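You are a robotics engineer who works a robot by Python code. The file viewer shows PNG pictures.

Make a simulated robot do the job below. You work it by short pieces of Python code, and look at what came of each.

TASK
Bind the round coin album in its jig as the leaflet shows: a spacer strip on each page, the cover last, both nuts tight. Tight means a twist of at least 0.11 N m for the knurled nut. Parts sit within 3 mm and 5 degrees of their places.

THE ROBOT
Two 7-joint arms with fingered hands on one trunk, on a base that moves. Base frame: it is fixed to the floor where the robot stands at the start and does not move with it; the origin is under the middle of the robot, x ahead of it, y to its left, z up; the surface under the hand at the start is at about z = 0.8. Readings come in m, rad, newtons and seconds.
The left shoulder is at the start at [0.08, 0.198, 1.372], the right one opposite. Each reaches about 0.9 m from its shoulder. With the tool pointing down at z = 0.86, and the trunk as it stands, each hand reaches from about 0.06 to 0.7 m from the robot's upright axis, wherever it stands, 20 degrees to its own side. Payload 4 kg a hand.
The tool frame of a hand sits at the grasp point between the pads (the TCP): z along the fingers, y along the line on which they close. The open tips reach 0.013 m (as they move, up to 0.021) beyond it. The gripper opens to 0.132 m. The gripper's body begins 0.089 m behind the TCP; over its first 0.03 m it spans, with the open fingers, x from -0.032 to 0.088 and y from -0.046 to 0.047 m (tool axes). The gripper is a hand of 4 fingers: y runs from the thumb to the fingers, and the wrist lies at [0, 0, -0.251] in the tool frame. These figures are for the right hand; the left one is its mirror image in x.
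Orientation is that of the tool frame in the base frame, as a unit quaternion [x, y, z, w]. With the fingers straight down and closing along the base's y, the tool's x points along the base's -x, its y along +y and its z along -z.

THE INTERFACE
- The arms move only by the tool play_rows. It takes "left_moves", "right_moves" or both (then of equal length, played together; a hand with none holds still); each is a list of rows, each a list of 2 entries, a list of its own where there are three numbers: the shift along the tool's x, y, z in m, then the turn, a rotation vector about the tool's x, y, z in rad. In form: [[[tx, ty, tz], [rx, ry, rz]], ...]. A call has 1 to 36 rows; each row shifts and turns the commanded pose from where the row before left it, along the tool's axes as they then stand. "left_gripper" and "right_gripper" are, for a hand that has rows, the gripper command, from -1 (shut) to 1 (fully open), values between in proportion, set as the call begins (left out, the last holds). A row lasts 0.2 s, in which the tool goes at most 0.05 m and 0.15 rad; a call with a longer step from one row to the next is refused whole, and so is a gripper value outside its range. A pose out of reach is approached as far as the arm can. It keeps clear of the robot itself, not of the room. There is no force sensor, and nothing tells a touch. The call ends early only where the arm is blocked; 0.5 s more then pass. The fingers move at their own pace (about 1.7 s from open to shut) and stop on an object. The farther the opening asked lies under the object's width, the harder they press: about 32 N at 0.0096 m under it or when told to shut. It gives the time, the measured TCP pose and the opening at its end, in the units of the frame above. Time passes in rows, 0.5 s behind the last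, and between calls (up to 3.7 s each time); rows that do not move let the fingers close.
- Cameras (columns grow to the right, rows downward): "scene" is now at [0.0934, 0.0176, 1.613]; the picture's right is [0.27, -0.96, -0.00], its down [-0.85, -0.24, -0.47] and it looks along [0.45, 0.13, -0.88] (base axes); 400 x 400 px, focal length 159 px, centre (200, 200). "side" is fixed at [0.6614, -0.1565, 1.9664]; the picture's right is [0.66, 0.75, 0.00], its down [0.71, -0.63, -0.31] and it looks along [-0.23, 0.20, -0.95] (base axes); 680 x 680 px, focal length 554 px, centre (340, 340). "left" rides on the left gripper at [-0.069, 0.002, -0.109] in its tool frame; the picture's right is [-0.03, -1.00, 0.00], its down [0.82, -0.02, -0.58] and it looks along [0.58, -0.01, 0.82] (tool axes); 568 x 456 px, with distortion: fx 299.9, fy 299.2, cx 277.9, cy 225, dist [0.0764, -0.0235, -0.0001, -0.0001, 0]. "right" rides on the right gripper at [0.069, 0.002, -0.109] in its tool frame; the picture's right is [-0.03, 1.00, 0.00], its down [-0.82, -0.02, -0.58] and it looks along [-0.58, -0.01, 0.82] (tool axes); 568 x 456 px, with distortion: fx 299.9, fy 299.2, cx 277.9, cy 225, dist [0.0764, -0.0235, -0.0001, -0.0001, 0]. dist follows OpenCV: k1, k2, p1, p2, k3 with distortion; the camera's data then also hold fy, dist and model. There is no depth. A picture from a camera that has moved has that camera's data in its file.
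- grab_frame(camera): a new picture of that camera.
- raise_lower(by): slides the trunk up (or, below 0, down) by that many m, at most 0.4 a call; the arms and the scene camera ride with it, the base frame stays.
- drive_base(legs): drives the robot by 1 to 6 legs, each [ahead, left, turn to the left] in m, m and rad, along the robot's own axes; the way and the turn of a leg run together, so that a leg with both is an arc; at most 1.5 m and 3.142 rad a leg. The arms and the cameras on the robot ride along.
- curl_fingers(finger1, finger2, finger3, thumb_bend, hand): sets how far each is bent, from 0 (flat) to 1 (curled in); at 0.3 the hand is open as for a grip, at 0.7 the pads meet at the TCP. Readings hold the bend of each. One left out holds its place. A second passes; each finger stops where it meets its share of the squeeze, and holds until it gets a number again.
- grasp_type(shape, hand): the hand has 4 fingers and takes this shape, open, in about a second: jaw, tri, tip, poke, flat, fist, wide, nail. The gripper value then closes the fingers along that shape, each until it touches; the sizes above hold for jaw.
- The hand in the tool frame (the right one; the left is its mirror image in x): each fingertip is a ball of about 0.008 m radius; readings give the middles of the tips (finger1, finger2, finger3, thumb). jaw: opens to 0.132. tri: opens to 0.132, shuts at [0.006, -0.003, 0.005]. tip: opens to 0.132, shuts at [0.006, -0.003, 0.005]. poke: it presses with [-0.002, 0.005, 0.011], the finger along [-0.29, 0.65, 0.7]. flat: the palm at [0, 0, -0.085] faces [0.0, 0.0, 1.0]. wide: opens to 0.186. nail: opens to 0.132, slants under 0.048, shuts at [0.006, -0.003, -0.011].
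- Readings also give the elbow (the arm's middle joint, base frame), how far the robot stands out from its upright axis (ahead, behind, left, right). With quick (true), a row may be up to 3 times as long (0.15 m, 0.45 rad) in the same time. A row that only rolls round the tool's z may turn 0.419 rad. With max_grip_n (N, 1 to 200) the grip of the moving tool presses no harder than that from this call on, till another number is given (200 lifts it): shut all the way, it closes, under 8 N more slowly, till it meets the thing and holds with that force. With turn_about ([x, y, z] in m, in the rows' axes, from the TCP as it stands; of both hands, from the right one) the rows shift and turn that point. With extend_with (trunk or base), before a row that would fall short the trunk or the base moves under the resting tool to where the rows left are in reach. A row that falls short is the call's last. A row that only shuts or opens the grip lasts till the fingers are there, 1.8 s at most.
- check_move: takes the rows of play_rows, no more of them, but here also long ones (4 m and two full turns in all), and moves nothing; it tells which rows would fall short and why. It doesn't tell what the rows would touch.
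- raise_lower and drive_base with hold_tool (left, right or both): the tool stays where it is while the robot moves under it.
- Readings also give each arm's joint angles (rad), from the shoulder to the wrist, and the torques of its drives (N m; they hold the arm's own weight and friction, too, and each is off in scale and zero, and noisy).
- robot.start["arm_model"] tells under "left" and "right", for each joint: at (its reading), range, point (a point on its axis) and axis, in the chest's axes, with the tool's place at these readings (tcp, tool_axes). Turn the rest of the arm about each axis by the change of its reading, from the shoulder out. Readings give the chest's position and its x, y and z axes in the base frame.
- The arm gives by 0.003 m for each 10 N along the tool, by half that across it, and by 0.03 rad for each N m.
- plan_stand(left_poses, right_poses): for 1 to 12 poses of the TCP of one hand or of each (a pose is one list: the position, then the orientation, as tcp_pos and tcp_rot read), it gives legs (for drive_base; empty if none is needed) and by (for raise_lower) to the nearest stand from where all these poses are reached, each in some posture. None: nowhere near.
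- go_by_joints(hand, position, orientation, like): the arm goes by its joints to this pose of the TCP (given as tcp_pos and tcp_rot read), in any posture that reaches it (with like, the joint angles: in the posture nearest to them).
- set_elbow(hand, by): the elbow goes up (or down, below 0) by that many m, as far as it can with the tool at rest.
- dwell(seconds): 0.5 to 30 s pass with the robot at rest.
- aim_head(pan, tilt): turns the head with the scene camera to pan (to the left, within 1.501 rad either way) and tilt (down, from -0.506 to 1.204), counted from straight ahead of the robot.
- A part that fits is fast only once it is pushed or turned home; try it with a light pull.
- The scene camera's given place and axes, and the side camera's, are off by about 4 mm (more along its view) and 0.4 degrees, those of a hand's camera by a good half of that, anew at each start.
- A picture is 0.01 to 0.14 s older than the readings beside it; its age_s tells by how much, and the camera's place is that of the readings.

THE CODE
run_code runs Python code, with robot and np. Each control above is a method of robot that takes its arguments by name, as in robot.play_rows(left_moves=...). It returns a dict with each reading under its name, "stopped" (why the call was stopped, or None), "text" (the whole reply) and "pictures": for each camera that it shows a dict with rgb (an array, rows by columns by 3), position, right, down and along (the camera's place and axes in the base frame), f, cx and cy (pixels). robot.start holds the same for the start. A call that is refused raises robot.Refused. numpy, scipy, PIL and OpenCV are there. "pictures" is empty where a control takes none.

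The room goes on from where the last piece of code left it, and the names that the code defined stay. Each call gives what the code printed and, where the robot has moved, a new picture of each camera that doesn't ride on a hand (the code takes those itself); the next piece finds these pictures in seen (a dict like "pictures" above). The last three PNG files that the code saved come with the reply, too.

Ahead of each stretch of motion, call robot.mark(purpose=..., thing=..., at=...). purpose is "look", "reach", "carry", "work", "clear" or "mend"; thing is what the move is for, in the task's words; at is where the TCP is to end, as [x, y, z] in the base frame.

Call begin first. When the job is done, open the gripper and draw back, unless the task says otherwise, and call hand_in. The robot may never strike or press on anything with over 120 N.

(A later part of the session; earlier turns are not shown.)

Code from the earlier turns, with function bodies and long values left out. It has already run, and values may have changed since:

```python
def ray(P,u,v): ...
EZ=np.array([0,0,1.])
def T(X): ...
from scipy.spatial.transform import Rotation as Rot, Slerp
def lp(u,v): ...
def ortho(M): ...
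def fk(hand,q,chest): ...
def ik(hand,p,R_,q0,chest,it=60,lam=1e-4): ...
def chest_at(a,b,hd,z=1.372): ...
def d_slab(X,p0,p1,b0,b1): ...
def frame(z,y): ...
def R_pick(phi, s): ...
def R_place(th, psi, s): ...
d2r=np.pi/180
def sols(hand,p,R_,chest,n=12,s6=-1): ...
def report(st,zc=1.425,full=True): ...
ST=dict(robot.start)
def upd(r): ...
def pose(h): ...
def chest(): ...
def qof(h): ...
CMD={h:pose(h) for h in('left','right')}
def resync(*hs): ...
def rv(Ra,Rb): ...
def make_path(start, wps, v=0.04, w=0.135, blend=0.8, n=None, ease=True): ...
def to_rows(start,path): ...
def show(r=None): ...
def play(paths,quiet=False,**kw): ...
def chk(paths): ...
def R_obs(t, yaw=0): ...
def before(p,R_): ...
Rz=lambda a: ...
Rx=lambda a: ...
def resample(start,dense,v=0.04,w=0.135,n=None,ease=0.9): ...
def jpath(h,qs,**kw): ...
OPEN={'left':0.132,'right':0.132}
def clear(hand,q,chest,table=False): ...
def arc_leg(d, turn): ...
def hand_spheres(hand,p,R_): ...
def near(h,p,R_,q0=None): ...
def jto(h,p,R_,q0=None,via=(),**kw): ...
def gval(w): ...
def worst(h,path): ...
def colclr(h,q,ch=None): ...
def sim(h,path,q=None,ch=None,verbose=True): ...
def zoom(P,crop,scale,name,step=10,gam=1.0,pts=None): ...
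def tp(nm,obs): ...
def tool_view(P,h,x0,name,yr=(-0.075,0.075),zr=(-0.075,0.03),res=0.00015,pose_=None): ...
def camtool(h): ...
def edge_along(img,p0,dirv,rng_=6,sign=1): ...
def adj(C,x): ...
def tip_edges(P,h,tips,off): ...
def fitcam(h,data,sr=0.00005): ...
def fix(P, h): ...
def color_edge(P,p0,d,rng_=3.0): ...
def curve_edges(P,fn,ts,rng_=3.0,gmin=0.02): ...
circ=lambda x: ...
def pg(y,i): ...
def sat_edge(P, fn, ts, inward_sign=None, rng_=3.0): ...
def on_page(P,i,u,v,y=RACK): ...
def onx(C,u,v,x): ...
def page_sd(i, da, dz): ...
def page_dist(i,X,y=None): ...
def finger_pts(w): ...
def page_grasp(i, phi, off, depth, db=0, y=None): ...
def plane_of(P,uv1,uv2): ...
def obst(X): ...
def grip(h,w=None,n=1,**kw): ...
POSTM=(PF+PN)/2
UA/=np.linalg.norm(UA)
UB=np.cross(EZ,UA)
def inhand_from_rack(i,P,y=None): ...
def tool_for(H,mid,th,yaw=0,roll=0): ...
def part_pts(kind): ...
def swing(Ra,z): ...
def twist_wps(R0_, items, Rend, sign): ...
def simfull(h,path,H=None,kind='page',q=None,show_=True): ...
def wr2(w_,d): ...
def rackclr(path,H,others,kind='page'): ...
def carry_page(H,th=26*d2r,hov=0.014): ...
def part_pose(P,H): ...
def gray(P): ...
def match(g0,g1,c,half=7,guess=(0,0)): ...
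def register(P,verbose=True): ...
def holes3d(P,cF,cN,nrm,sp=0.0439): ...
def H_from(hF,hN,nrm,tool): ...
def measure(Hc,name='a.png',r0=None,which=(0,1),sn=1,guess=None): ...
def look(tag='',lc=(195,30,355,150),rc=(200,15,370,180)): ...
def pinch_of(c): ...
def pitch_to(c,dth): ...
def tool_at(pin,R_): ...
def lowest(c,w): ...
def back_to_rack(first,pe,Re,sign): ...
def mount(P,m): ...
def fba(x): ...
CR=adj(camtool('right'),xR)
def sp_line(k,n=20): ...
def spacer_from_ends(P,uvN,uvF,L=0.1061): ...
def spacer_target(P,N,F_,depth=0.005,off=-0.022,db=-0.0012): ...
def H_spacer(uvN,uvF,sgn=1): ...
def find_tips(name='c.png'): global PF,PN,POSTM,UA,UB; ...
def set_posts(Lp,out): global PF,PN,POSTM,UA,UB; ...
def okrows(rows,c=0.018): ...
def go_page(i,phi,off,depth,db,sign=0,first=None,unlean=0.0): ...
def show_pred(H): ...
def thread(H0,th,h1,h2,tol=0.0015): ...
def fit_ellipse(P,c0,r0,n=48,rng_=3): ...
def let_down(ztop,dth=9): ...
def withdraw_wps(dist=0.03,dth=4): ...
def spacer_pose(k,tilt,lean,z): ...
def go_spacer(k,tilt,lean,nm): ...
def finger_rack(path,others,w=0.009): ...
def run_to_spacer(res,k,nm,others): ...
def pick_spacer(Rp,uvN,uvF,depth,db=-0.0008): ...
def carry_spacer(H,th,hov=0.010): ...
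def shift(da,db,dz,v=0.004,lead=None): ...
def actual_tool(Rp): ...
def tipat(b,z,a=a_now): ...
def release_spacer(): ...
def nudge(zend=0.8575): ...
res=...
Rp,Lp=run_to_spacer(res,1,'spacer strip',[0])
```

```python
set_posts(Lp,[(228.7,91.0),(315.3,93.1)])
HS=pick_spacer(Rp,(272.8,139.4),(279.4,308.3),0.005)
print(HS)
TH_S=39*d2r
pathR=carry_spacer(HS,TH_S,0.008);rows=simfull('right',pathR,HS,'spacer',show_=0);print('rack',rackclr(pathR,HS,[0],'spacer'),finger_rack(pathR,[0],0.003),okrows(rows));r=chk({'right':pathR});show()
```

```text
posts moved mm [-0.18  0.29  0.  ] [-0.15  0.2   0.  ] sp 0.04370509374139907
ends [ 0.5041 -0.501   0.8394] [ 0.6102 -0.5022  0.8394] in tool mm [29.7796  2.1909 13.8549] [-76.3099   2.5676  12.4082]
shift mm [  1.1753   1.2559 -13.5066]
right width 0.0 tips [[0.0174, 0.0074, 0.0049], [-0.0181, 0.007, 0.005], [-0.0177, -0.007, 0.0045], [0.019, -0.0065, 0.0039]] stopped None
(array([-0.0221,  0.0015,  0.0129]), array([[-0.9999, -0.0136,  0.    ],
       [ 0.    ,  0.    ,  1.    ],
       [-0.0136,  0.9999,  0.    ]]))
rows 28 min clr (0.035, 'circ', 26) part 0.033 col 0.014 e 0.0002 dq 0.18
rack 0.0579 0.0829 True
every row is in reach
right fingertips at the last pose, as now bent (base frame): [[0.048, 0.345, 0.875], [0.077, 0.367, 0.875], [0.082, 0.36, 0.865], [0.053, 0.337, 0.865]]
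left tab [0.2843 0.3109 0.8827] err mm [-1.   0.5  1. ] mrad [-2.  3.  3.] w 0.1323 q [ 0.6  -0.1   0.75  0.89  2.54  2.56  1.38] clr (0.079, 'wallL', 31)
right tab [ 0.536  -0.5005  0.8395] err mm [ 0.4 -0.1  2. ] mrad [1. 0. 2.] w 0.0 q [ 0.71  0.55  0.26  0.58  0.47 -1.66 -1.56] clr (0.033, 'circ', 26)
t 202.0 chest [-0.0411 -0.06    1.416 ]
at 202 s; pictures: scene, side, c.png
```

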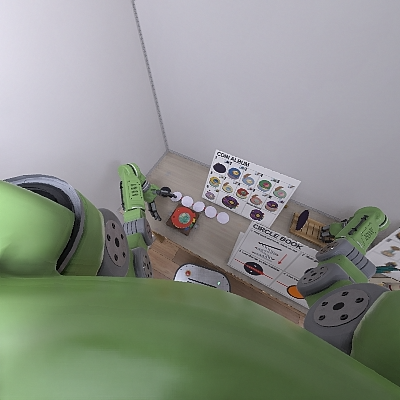

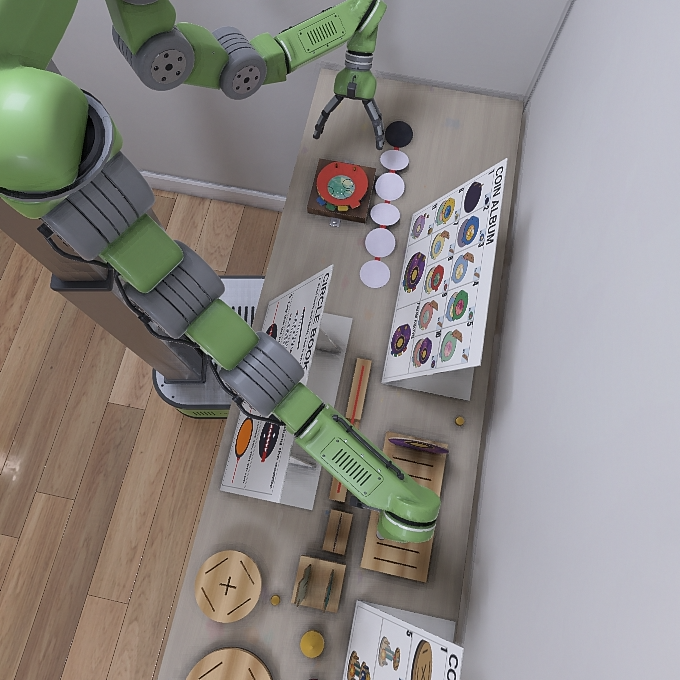

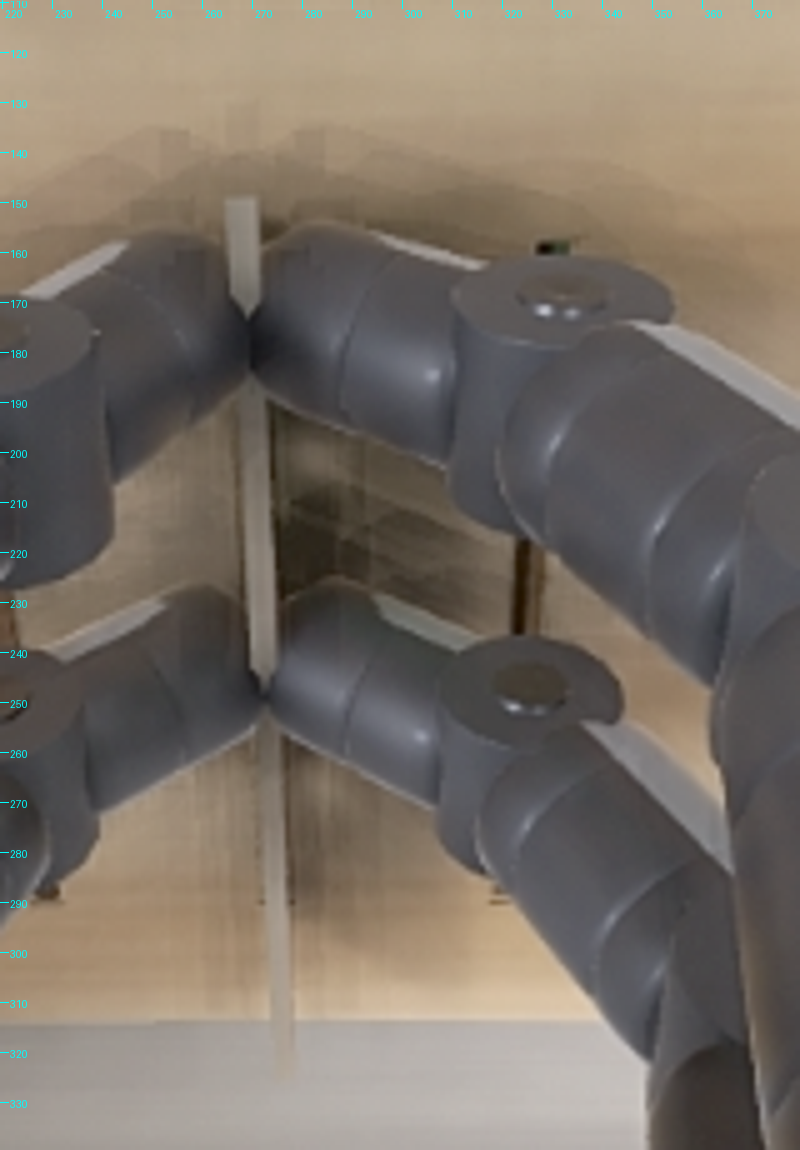

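```python
TH_S=40*d2r
pathR=carry_spacer(HS,TH_S,0.008);rows=simfull('right',pathR,HS,'spacer',show_=0)
if okrows(rows):
    robot.mark(purpose='carry',thing='spacer strip',at=[float(x) for x in tool_for(HS,POSTM-EZ*0.001,TH_S)[0]])
    r=play({'right':pathR});print(ST['right_fingertips'])
    Hc,Lp,Rp,hh=measure(HS)
    zoom(Rp,(160,100,380,340),4,'b.png',gam=0.6);print('tool-cmd',1000*T(Rp['toolp']-CMD['right'][0]))
```

```text
rows 28 min clr (0.035, 'circ', 26) part 0.033 col 0.014 e 0.0002 dq 0.18
left tab [0.2842 0.3106 0.8806] err mm [-1.1  0.2 -1.1] mrad [-1. -0.  1.] w 0.1323 q [ 0.6  -0.11  0.77  0.89  2.53  2.58  1.37] clr (0.078, 'wallL', 31)
right tab [0.2628 0.239  0.8727] err mm [-2.5  0.1  1.4] mrad [ 6. -1.  0.] w 0.0 q [-0.77 -0.39  0.89  0.9   0.92 -0.88 -0.73] clr (0.076, 'circ', 29)
t 208.8 chest [-0.0415 -0.0578  1.4115]
[[0.0184, 0.006, 0.0047], [-0.0173, 0.0057, 0.0031], [-0.0178, -0.0047, 0.0046], [0.0189, -0.0047, 0.0045]]
reg 6 pts [-1.02  0.51  0.4  -0.24  1.42 -0.07] res px 0.29
hole [222.8   79.67] [ 11.5  21.  106.5] pred [225.2  80.7]
hole [318.68  82.22] [13.6 21.9 69.6] pred [317.7  82.9]
holes - tips mm [ 0.35  2.01 13.43] [ 0.15  2.1  13.38] off tool plane mm 6.41
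tool-cmd [-2.5763  0.5047  0.3922]
at 209 s; pictures: scene, side, a.png, b.png
```

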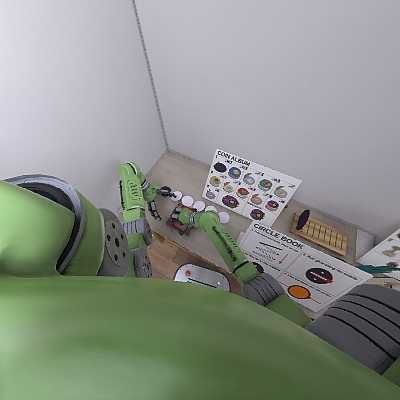

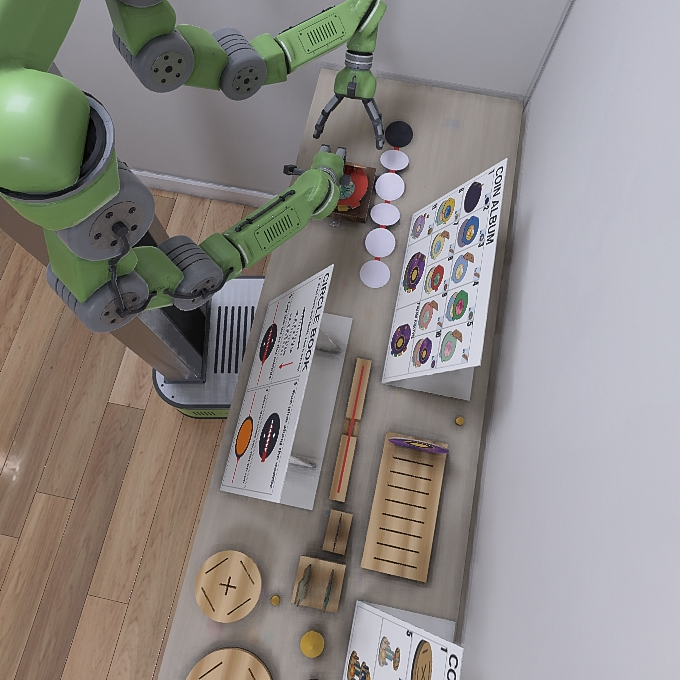

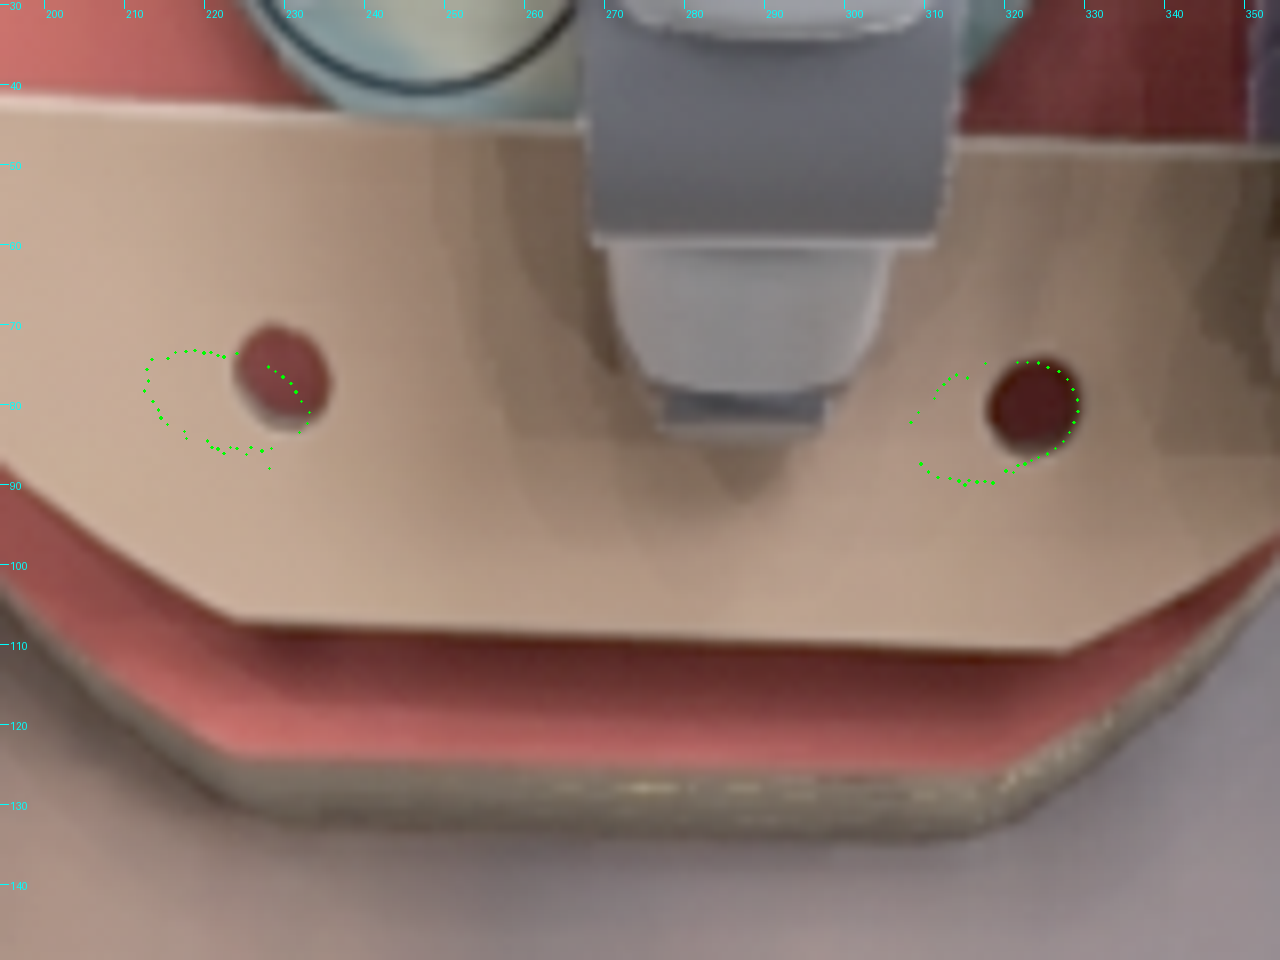

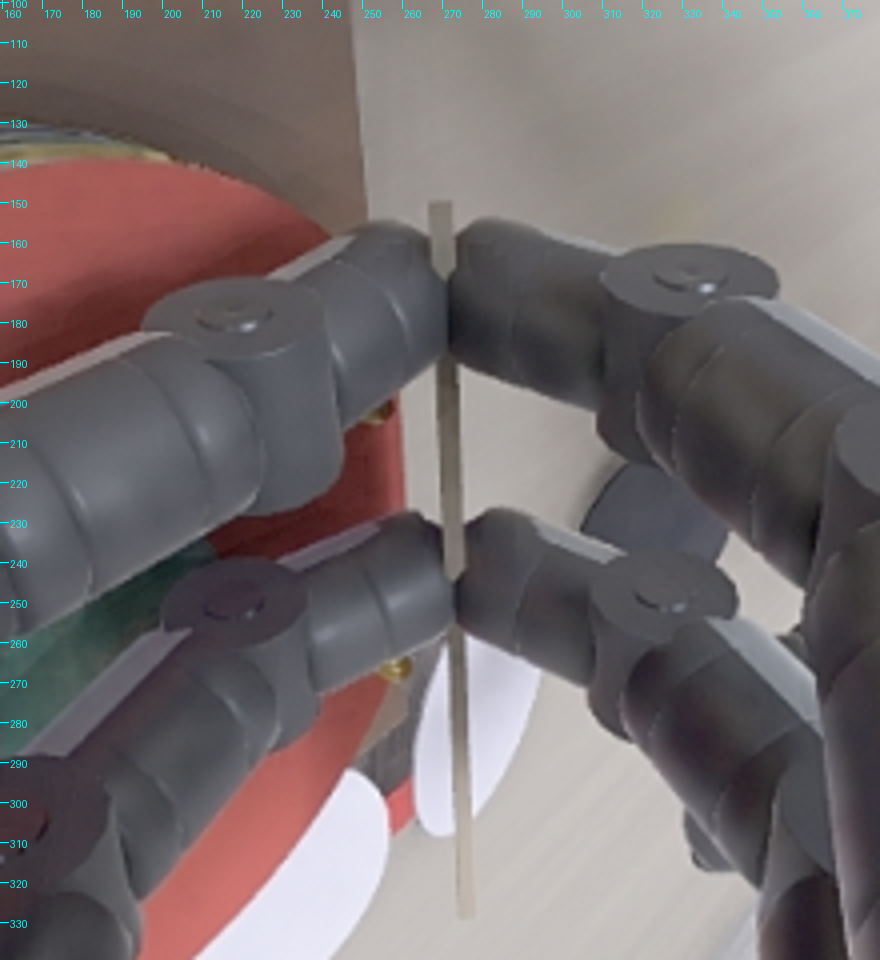

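```python
Hc,Lp,Rp,hh=measure(HS,guess=[(229.8,76.7),(323.5,80.2)])
```

```text
reg 6 pts [-1.    0.5   0.4  -0.22  1.54 -0.01] res px 0.29
hole [229.78  76.79] [ 11.6  13.5 150.5] pred [229.8  76.7]
hole [323.78  80.47] [11.4 12.9 35.1] pred [323.5  80.2]
holes - tips mm [-2.41 -0.55 10.84] [-2.61 -0.06 10.44] off tool plane mm 2.79
at 209 s; pictures: a.png
```

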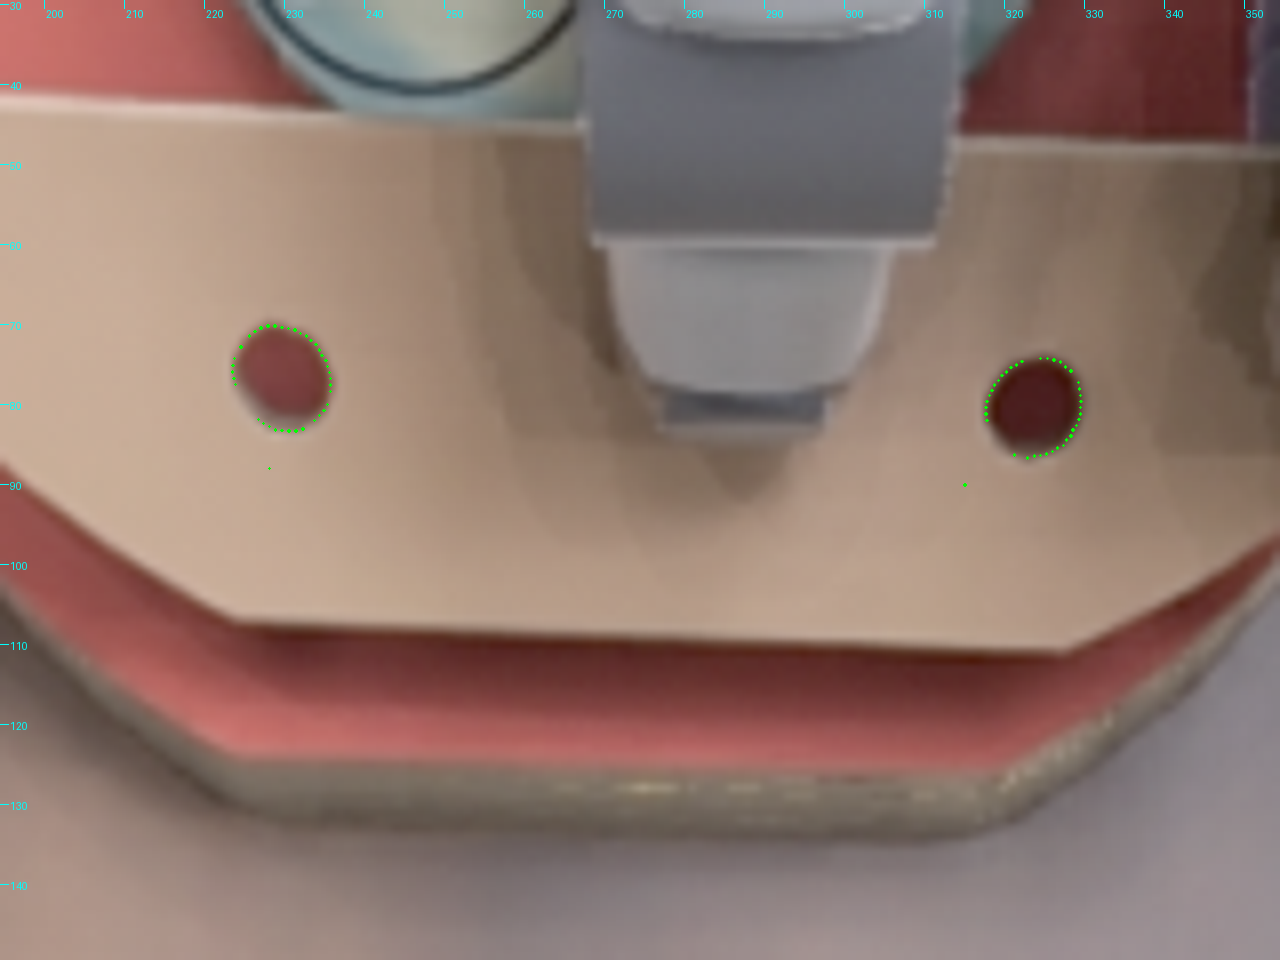

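```python
c0=CMD['right'];mid=(hh[0]+hh[1])/2;n_=c0[1][:,1]
dR_=Rot.from_rotvec(n_*0.011).as_matrix();print(1000*T(dR_@(hh[0]-mid)-(hh[0]-mid)))
tg=(mid+dR_@(c0[0]-mid)+UA*0.0015+UB*0.0013-EZ*0.0066,dR_@c0[1])
r=play({'right':make_path(c0,[tg],v=0.004,blend=0.5)},quiet=True);print(r['stopped'],ST['right_fingertips'])
Hc,Lp,Rp,hh=measure(Hc)
zoom(Rp,(160,100,380,340),4,'b.png',gam=0.6);print('tool-cmd',1000*T(Rp['toolp']-CMD['right'][0]))
```

```text
[ 0.0014  0.185  -0.1552]
None [[0.0184, 0.006, 0.0047], [-0.0173, 0.0057, 0.0031], [-0.0178, -0.0047, 0.0046], [0.0189, -0.0047, 0.0045]]
reg 6 pts [-1.19  0.51  0.21 -0.18  0.49 -0.34] res px 0.48
hole [228.01  85.28] [ 10.7  12.7 147.1] pred [228.5  86.5]
hole [317.12  87.88] [10.7 12.7 33. ] pred [318.4  88.9]
holes - tips mm [-0.46 -0.09  3.01] [-0.66  0.08  2.78] off tool plane mm 2.87
tool-cmd [-1.7058 -1.5804 -0.1076]
at 210 s; pictures: scene, side, a.png, b.png
```

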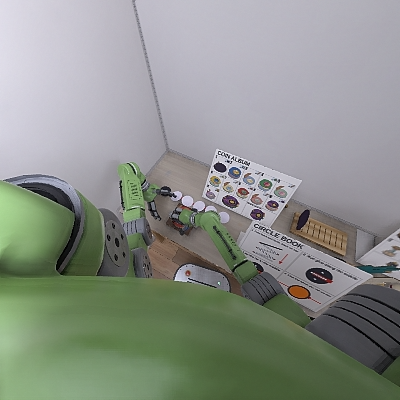

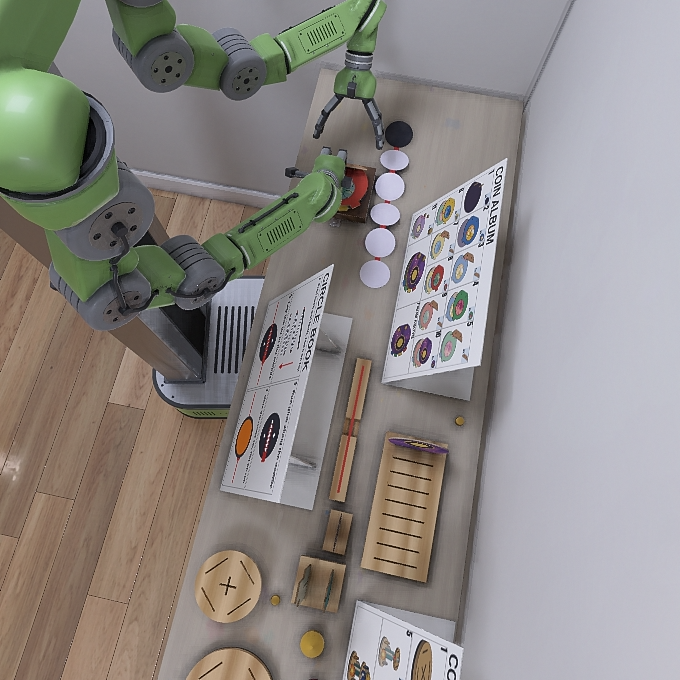

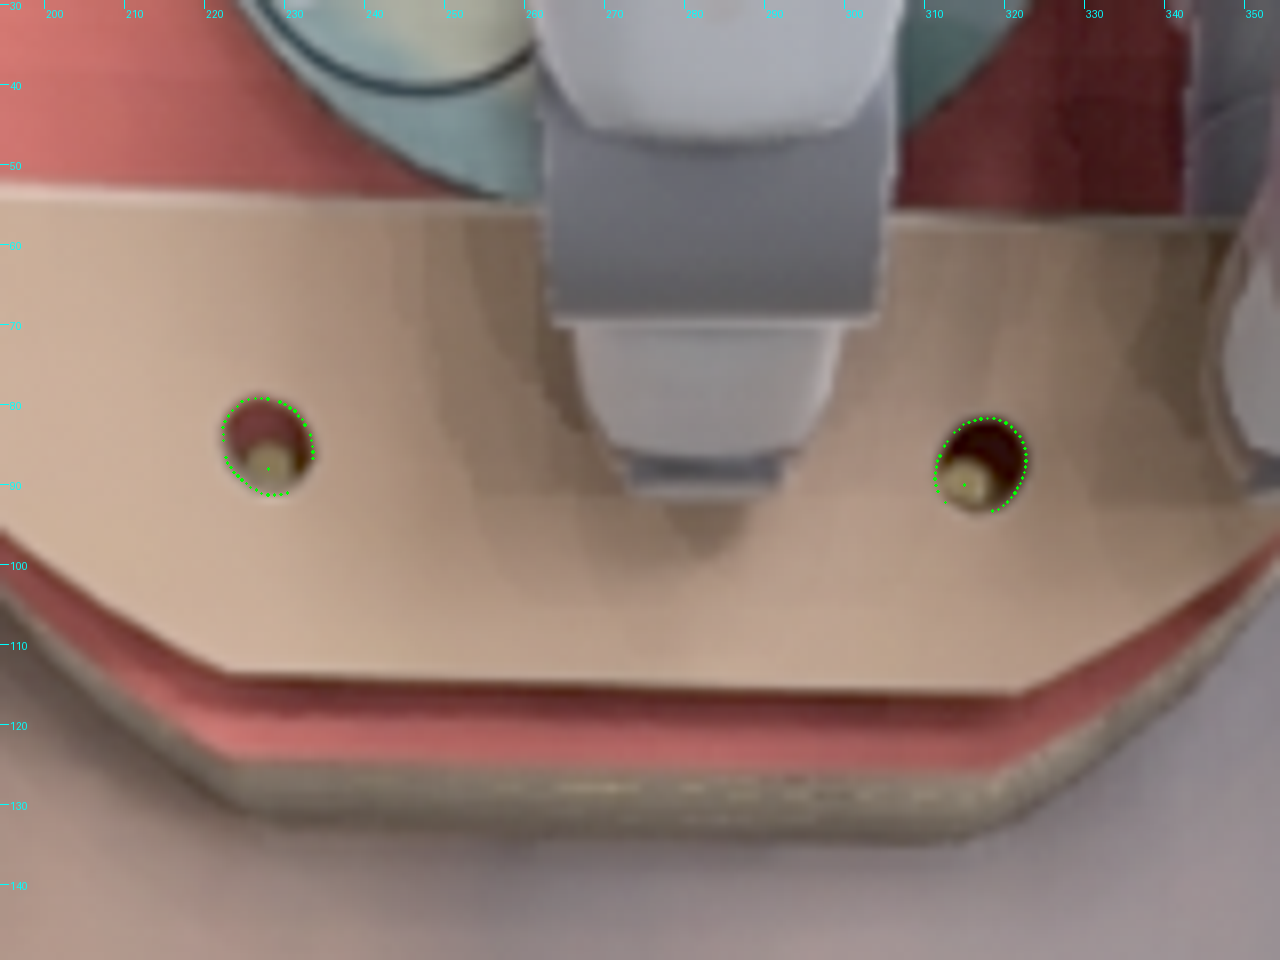

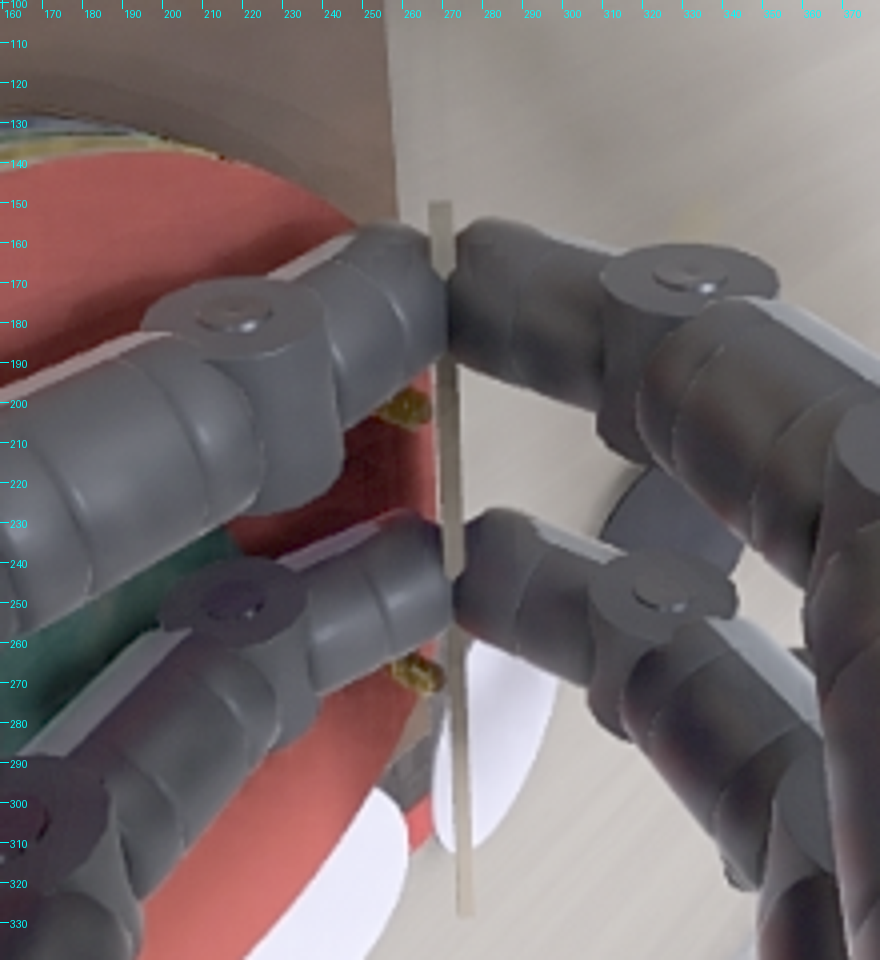

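```python
r=shift(0.0004,0.0009,-0.0027,v=0.002,lead=-0.0007);print(r['stopped'],ST['right_fingertips'])
Hc,Lp,Rp,hh=measure(Hc)
zoom(Rp,(160,100,380,340),4,'b.png',gam=0.6);print('tool-cmd',1000*T(Rp['toolp']-CMD['right'][0]))
```

```text
None [[0.0181, 0.0032, 0.0027], [-0.0182, 0.0039, 0.0032], [-0.0176, -0.0029, 0.0027], [0.0194, -0.0032, 0.0027]]
reg 6 pts [-1.1   0.48  0.27 -0.23  1.03  0.01] res px 0.37
hole [228.23  88.6 ] [  9.7  12.2 131.2] pred [228.   89.4]
hole [316.52  89.96] [10.9 11.9 43.4] pred [315.7  92. ]
holes - tips mm [-0.29  0.89  1.47] [-0.48  0.63  1.63] off tool plane mm 1.83
tool-cmd [-3.0485 -1.0442  2.066 ]
at 211 s; pictures: scene, side, a.png, b.png
```

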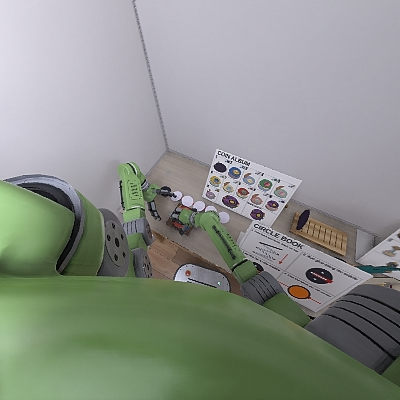

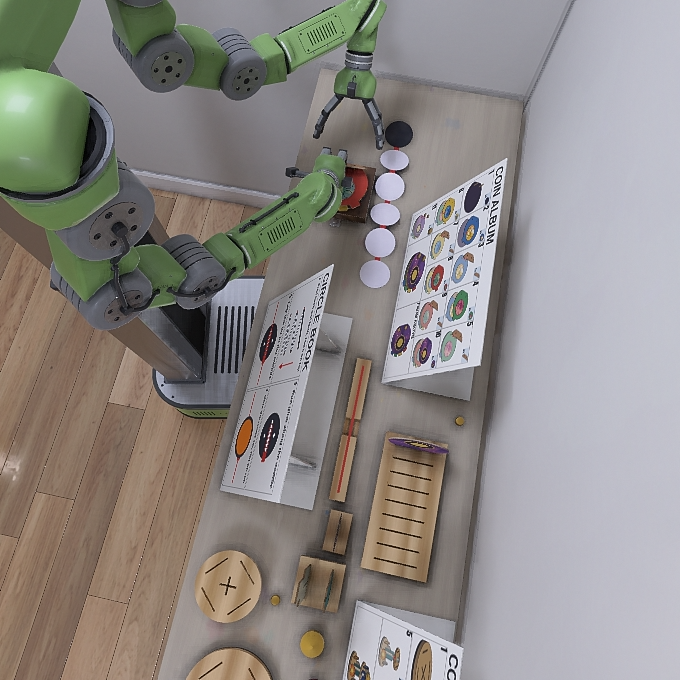

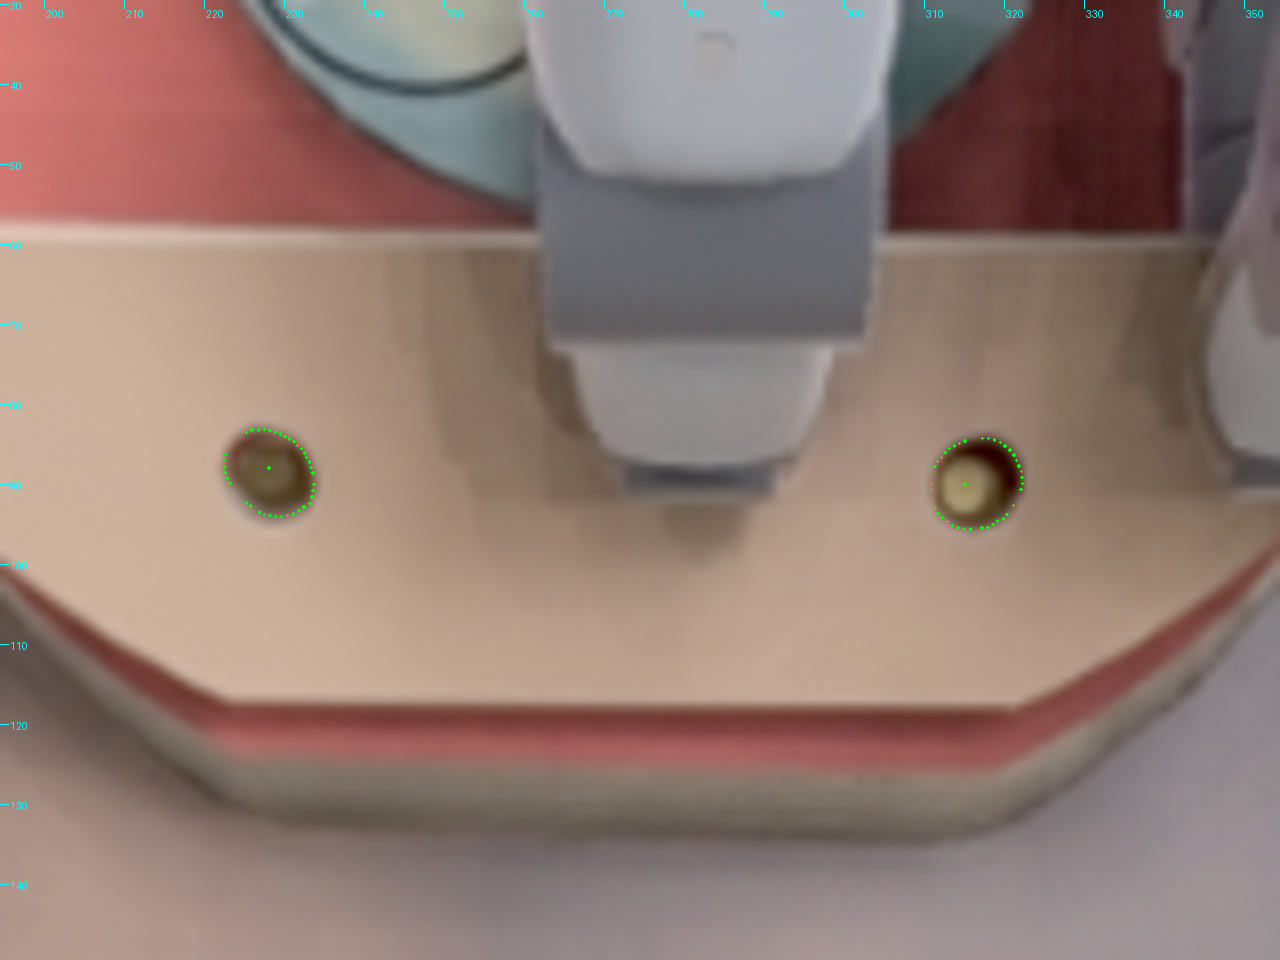

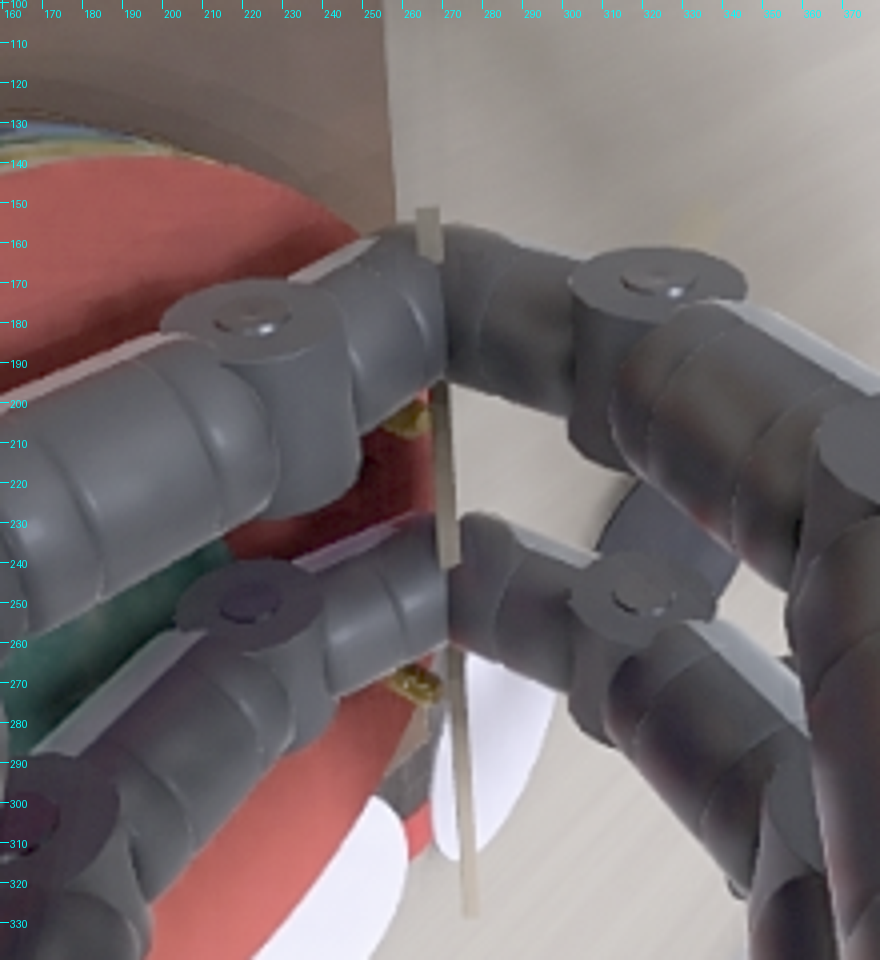

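```python
Rt,pt=Rp['toolR'],Rp['toolp']
for nm_,uv,x_ in (('near low',(222.5,179.5),0.027),('near up',(324,169.5),0.027),('far low',(221.5,250),-0.009),('far up',(320,247.5),-0.009)):
    d_=ray(CR,*uv);t_=(x_-CR['position'][0])/d_[0];X=CR['position']+t_*d_;Xw=pt+Rt@X
    print(nm_,np.round(X*1000,1),'world',np.round(T(Xw),4))
print('tool',T(pt),T(Rt[:,2]),T(Rt[:,1]))
print('holes',T(hh[0]),T(hh[1]))
zoom(Rp,(0,0,568,456),2,'b.png',gam=0.7,step=20)
zoom(Lp,(100,0,450,200),4,'a.png',gam=0.7)
```

```text
near low [ 27.  -14.8 -16.5] world [0.2378 0.2172 0.8639]
near up [ 27.   20.6 -10.5] world [0.2375 0.2446 0.8872]
far low [ -9.  -20.8 -11. ] world [0.2736 0.2184 0.8552]
far up [ -9.   21.2 -10.7] world [0.2735 0.2456 0.8872]
tool [0.2643 0.24   0.8642] [-0.0261  0.7654 -0.643 ] [-0.0036  0.6431  0.7657]
holes [0.3088 0.2511 0.8575] [0.2649 0.2507 0.8576]
at 211 s; pictures: b.png, a.png
```

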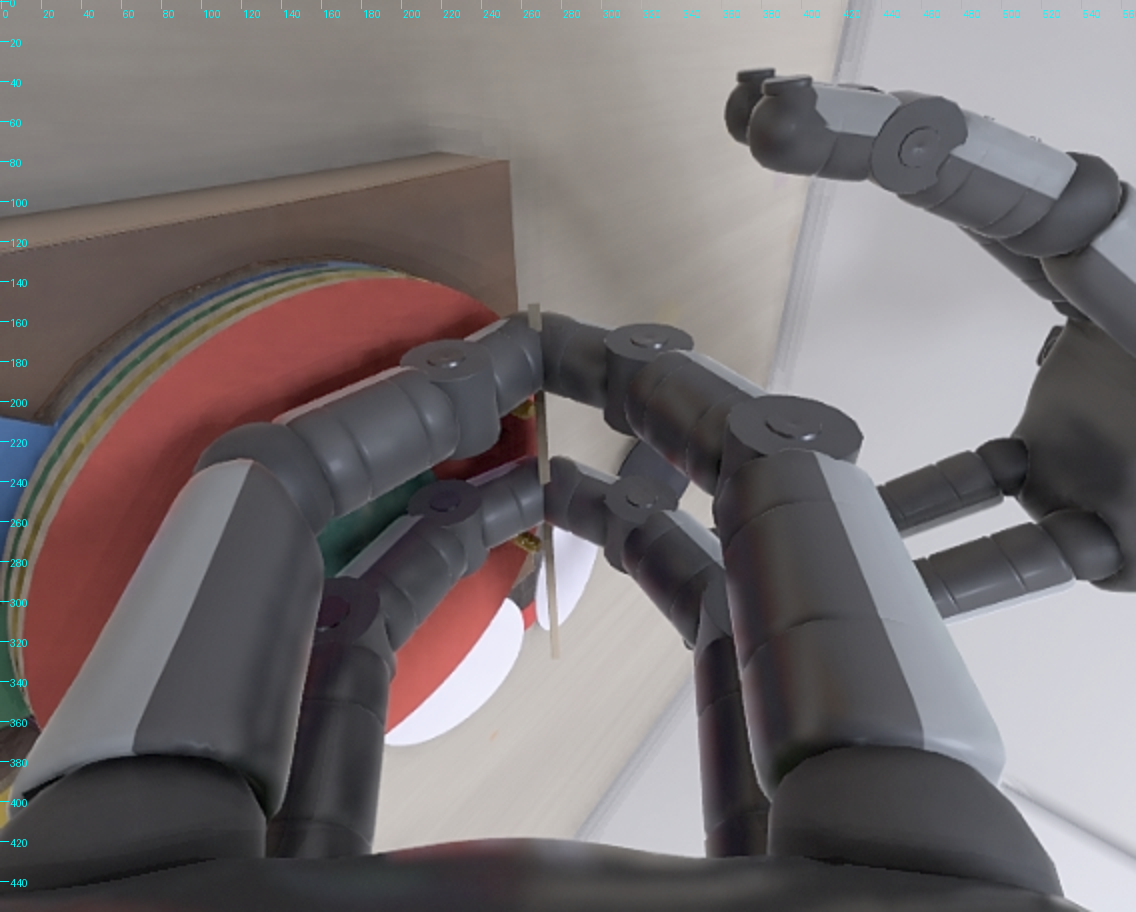

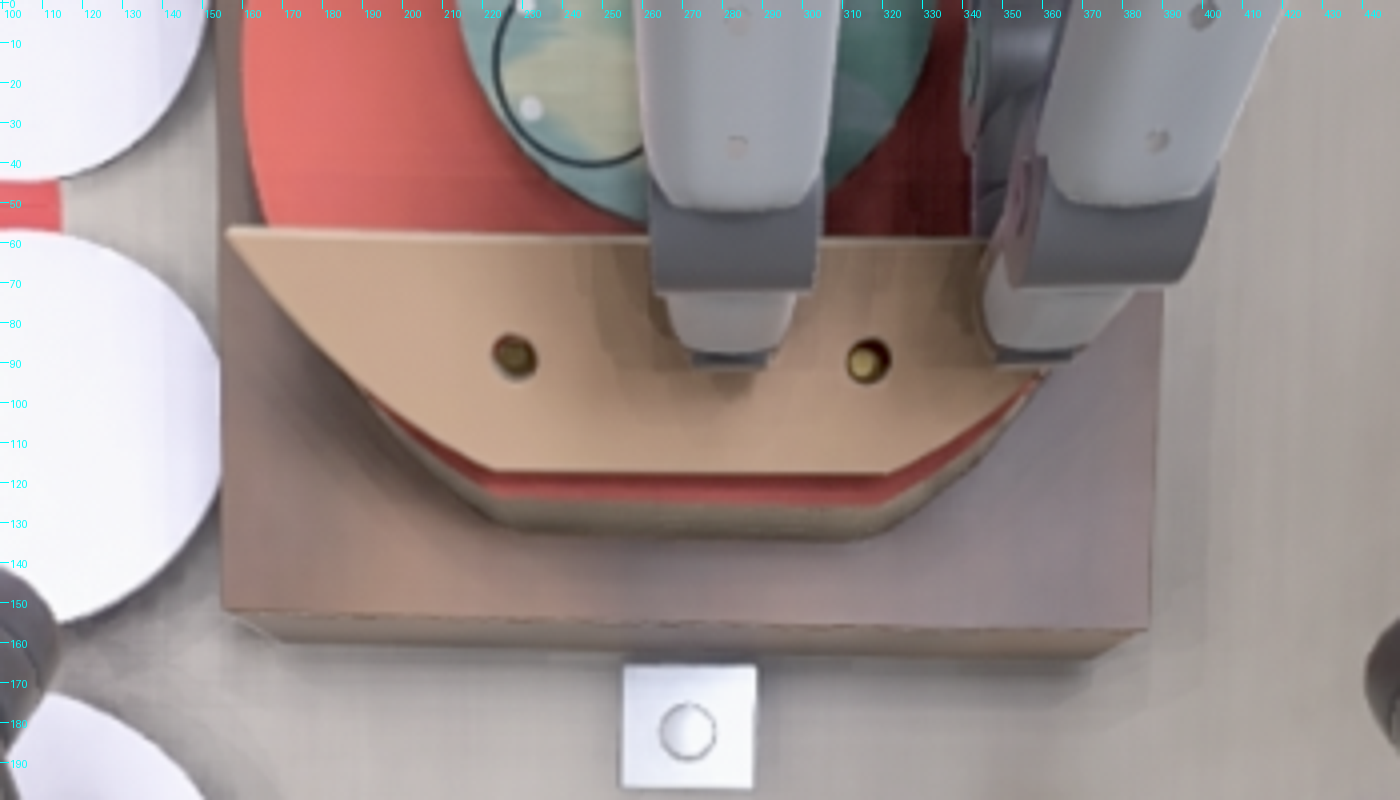

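```python
c0=CMD['right'];midc=c0[0]+c0[1]@(Rp['toolR'].T@((hh[0]+hh[1])/2-Rp['toolp']))
R1_=pitch_to(c0[1],5*d2r);dR_=R1_@c0[1].T;print(T(R1_[:,2]))
tg=(midc+dR_@(c0[0]-midc)+UA*0.0004-EZ*0.0003,R1_)
r=play({'right':make_path(c0,[tg],v=0.001,w=0.022,blend=0.6)},quiet=True);print(r['stopped'],ST['right_fingertips'])
Hc,Lp,Rp,hh=measure(Hc)
zoom(Rp,(160,100,380,340),4,'b.png',gam=0.6);print('tool-cmd',1000*T(Rp['toolp']-CMD['right'][0]))
```

```text
[-0.0275  0.7068 -0.7069]
None [[0.0182, 0.0043, 0.0044], [-0.0182, 0.0039, 0.0032], [-0.0169, 0.0001, 0.0006], [0.0191, -0.0016, 0.0021]]
reg 6 pts [-1.01  0.46  0.69 -0.19  1.9  -0.11] res px 0.37
hole [228.63  87.88] [ 10.   11.9 125.3] pred [227.5  89.3]
hole [316.7   90.19] [ 9.6 11.4 63.5] pred [315.6  90.7]
holes - tips mm [-0.45  0.52  1.59] [-0.64  0.6   1.49] off tool plane mm 2.73
tool-cmd [-2.4237 -0.1631  0.0863]
at 213 s; pictures: scene, side, a.png, b.png
```

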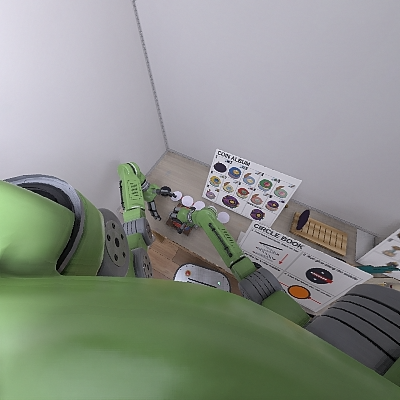

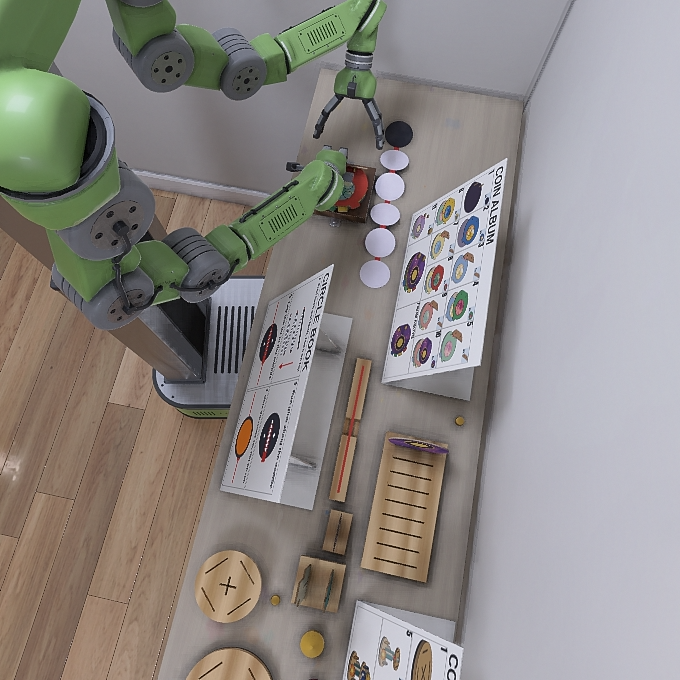

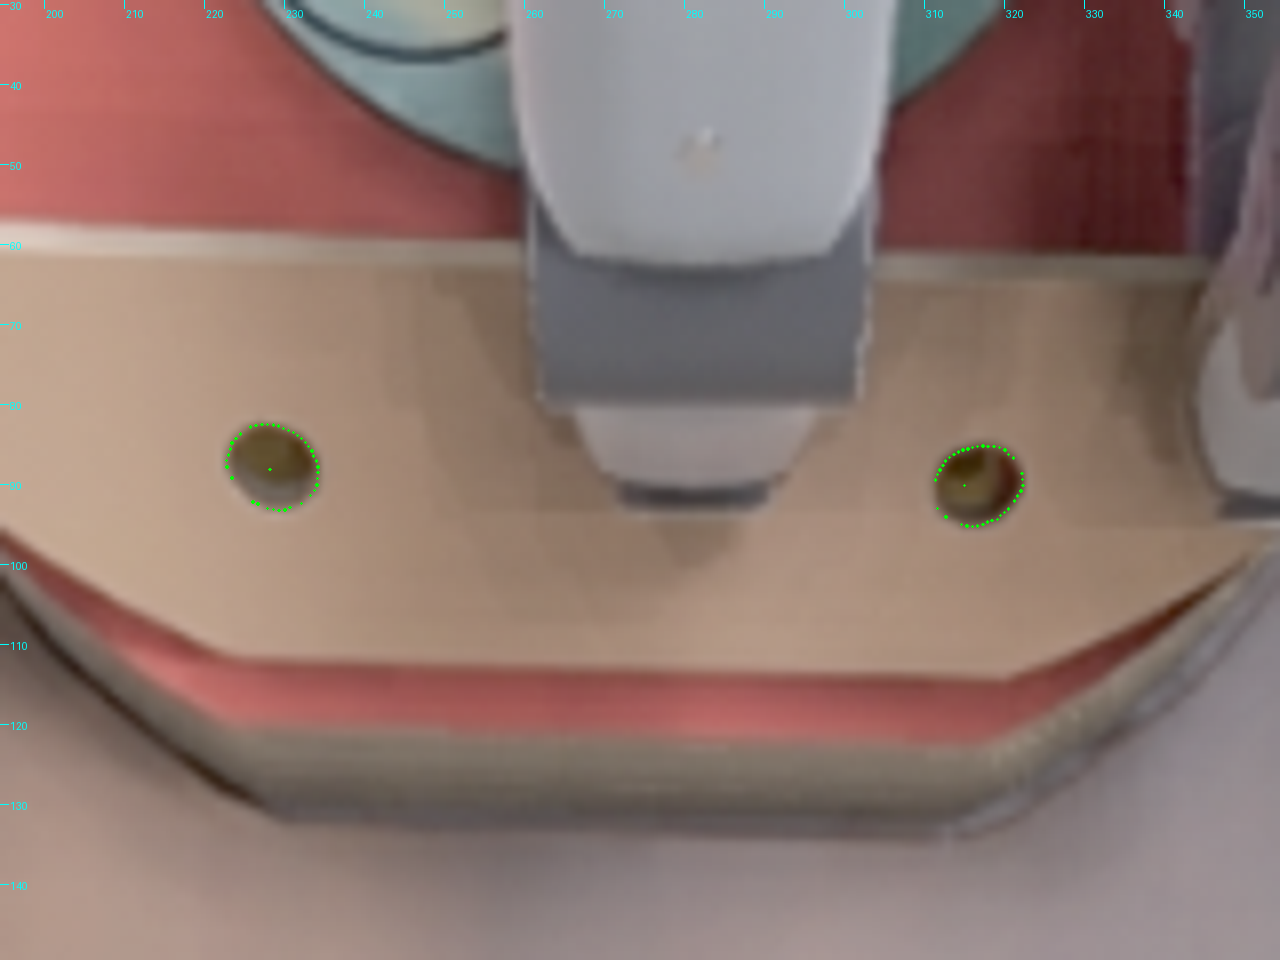

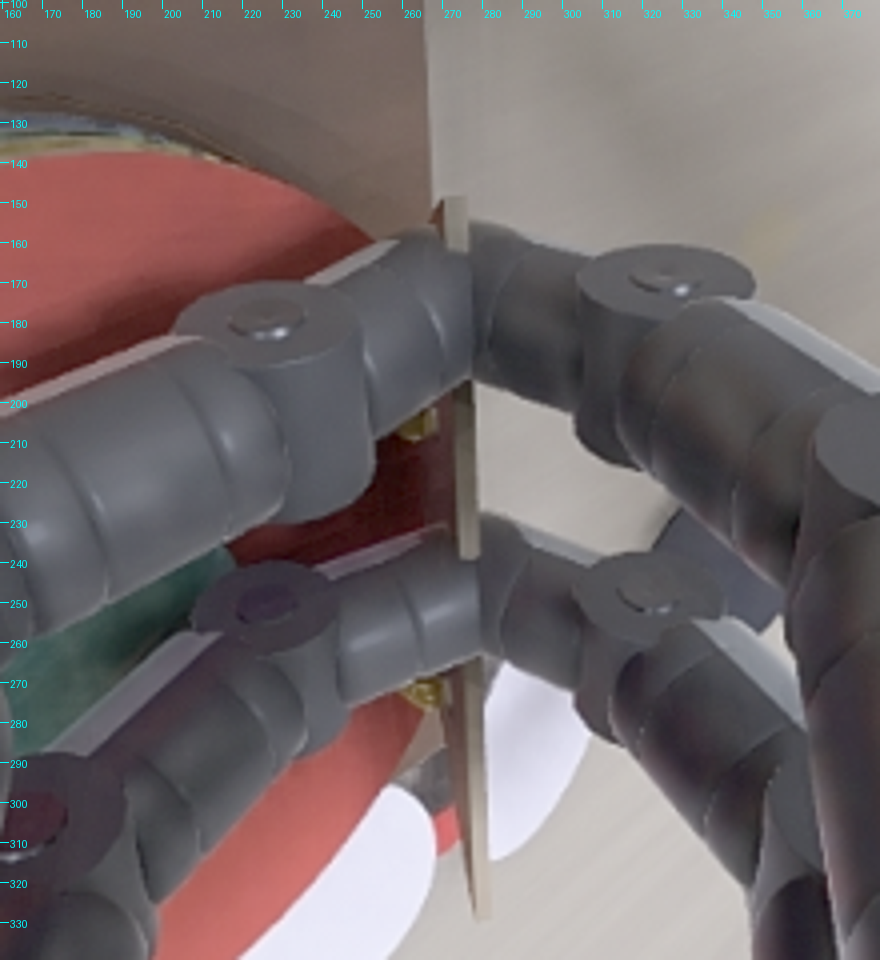

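```python
c0=CMD['right'];yv=c0[1][:,1];zv=c0[1][:,2];c1=(c0[0]+yv*0.003,c0[1])
robot.mark(purpose='clear',thing='spacer strip',at=[float(x) for x in c1[0]])
r=play({'right':[c0]+make_path(c0,[c1],v=0.002,blend=0.4)+[c1]},right_gripper=gval(0.012));OPEN['right']=0.012
print(ST['right_fingertips'])
Lp,Rp=look(rc=(160,100,380,340))
```

```text
left tab [0.2841 0.3105 0.8806] err mm [-1.2  0.1 -1.1] mrad [-1. -0.  1.] w 0.1323 q [ 0.6  -0.11  0.77  0.89  2.53  2.58  1.37] clr (0.078, 'wallL', 31)
right tab [0.266  0.2424 0.8667] err mm [-1.7 -1.4  1.8] mrad [ 8. -4.  2.] w 0.013 q [-0.79 -0.34  0.92  0.84  0.83 -0.96 -0.61] clr (0.085, 'table', 4)
t 215.0 chest [-0.0416 -0.0579  1.4115]
[[0.0176, 0.014, 0.0047], [-0.0185, 0.0137, 0.0057], [-0.0175, -0.0138, 0.0048], [0.0195, -0.0144, 0.0046]]
reg 6 pts [-1.09  0.6   0.43 -0.27  0.99 -0.16] res px 0.24
at 216 s; pictures: scene, side, a.png, b.png
```

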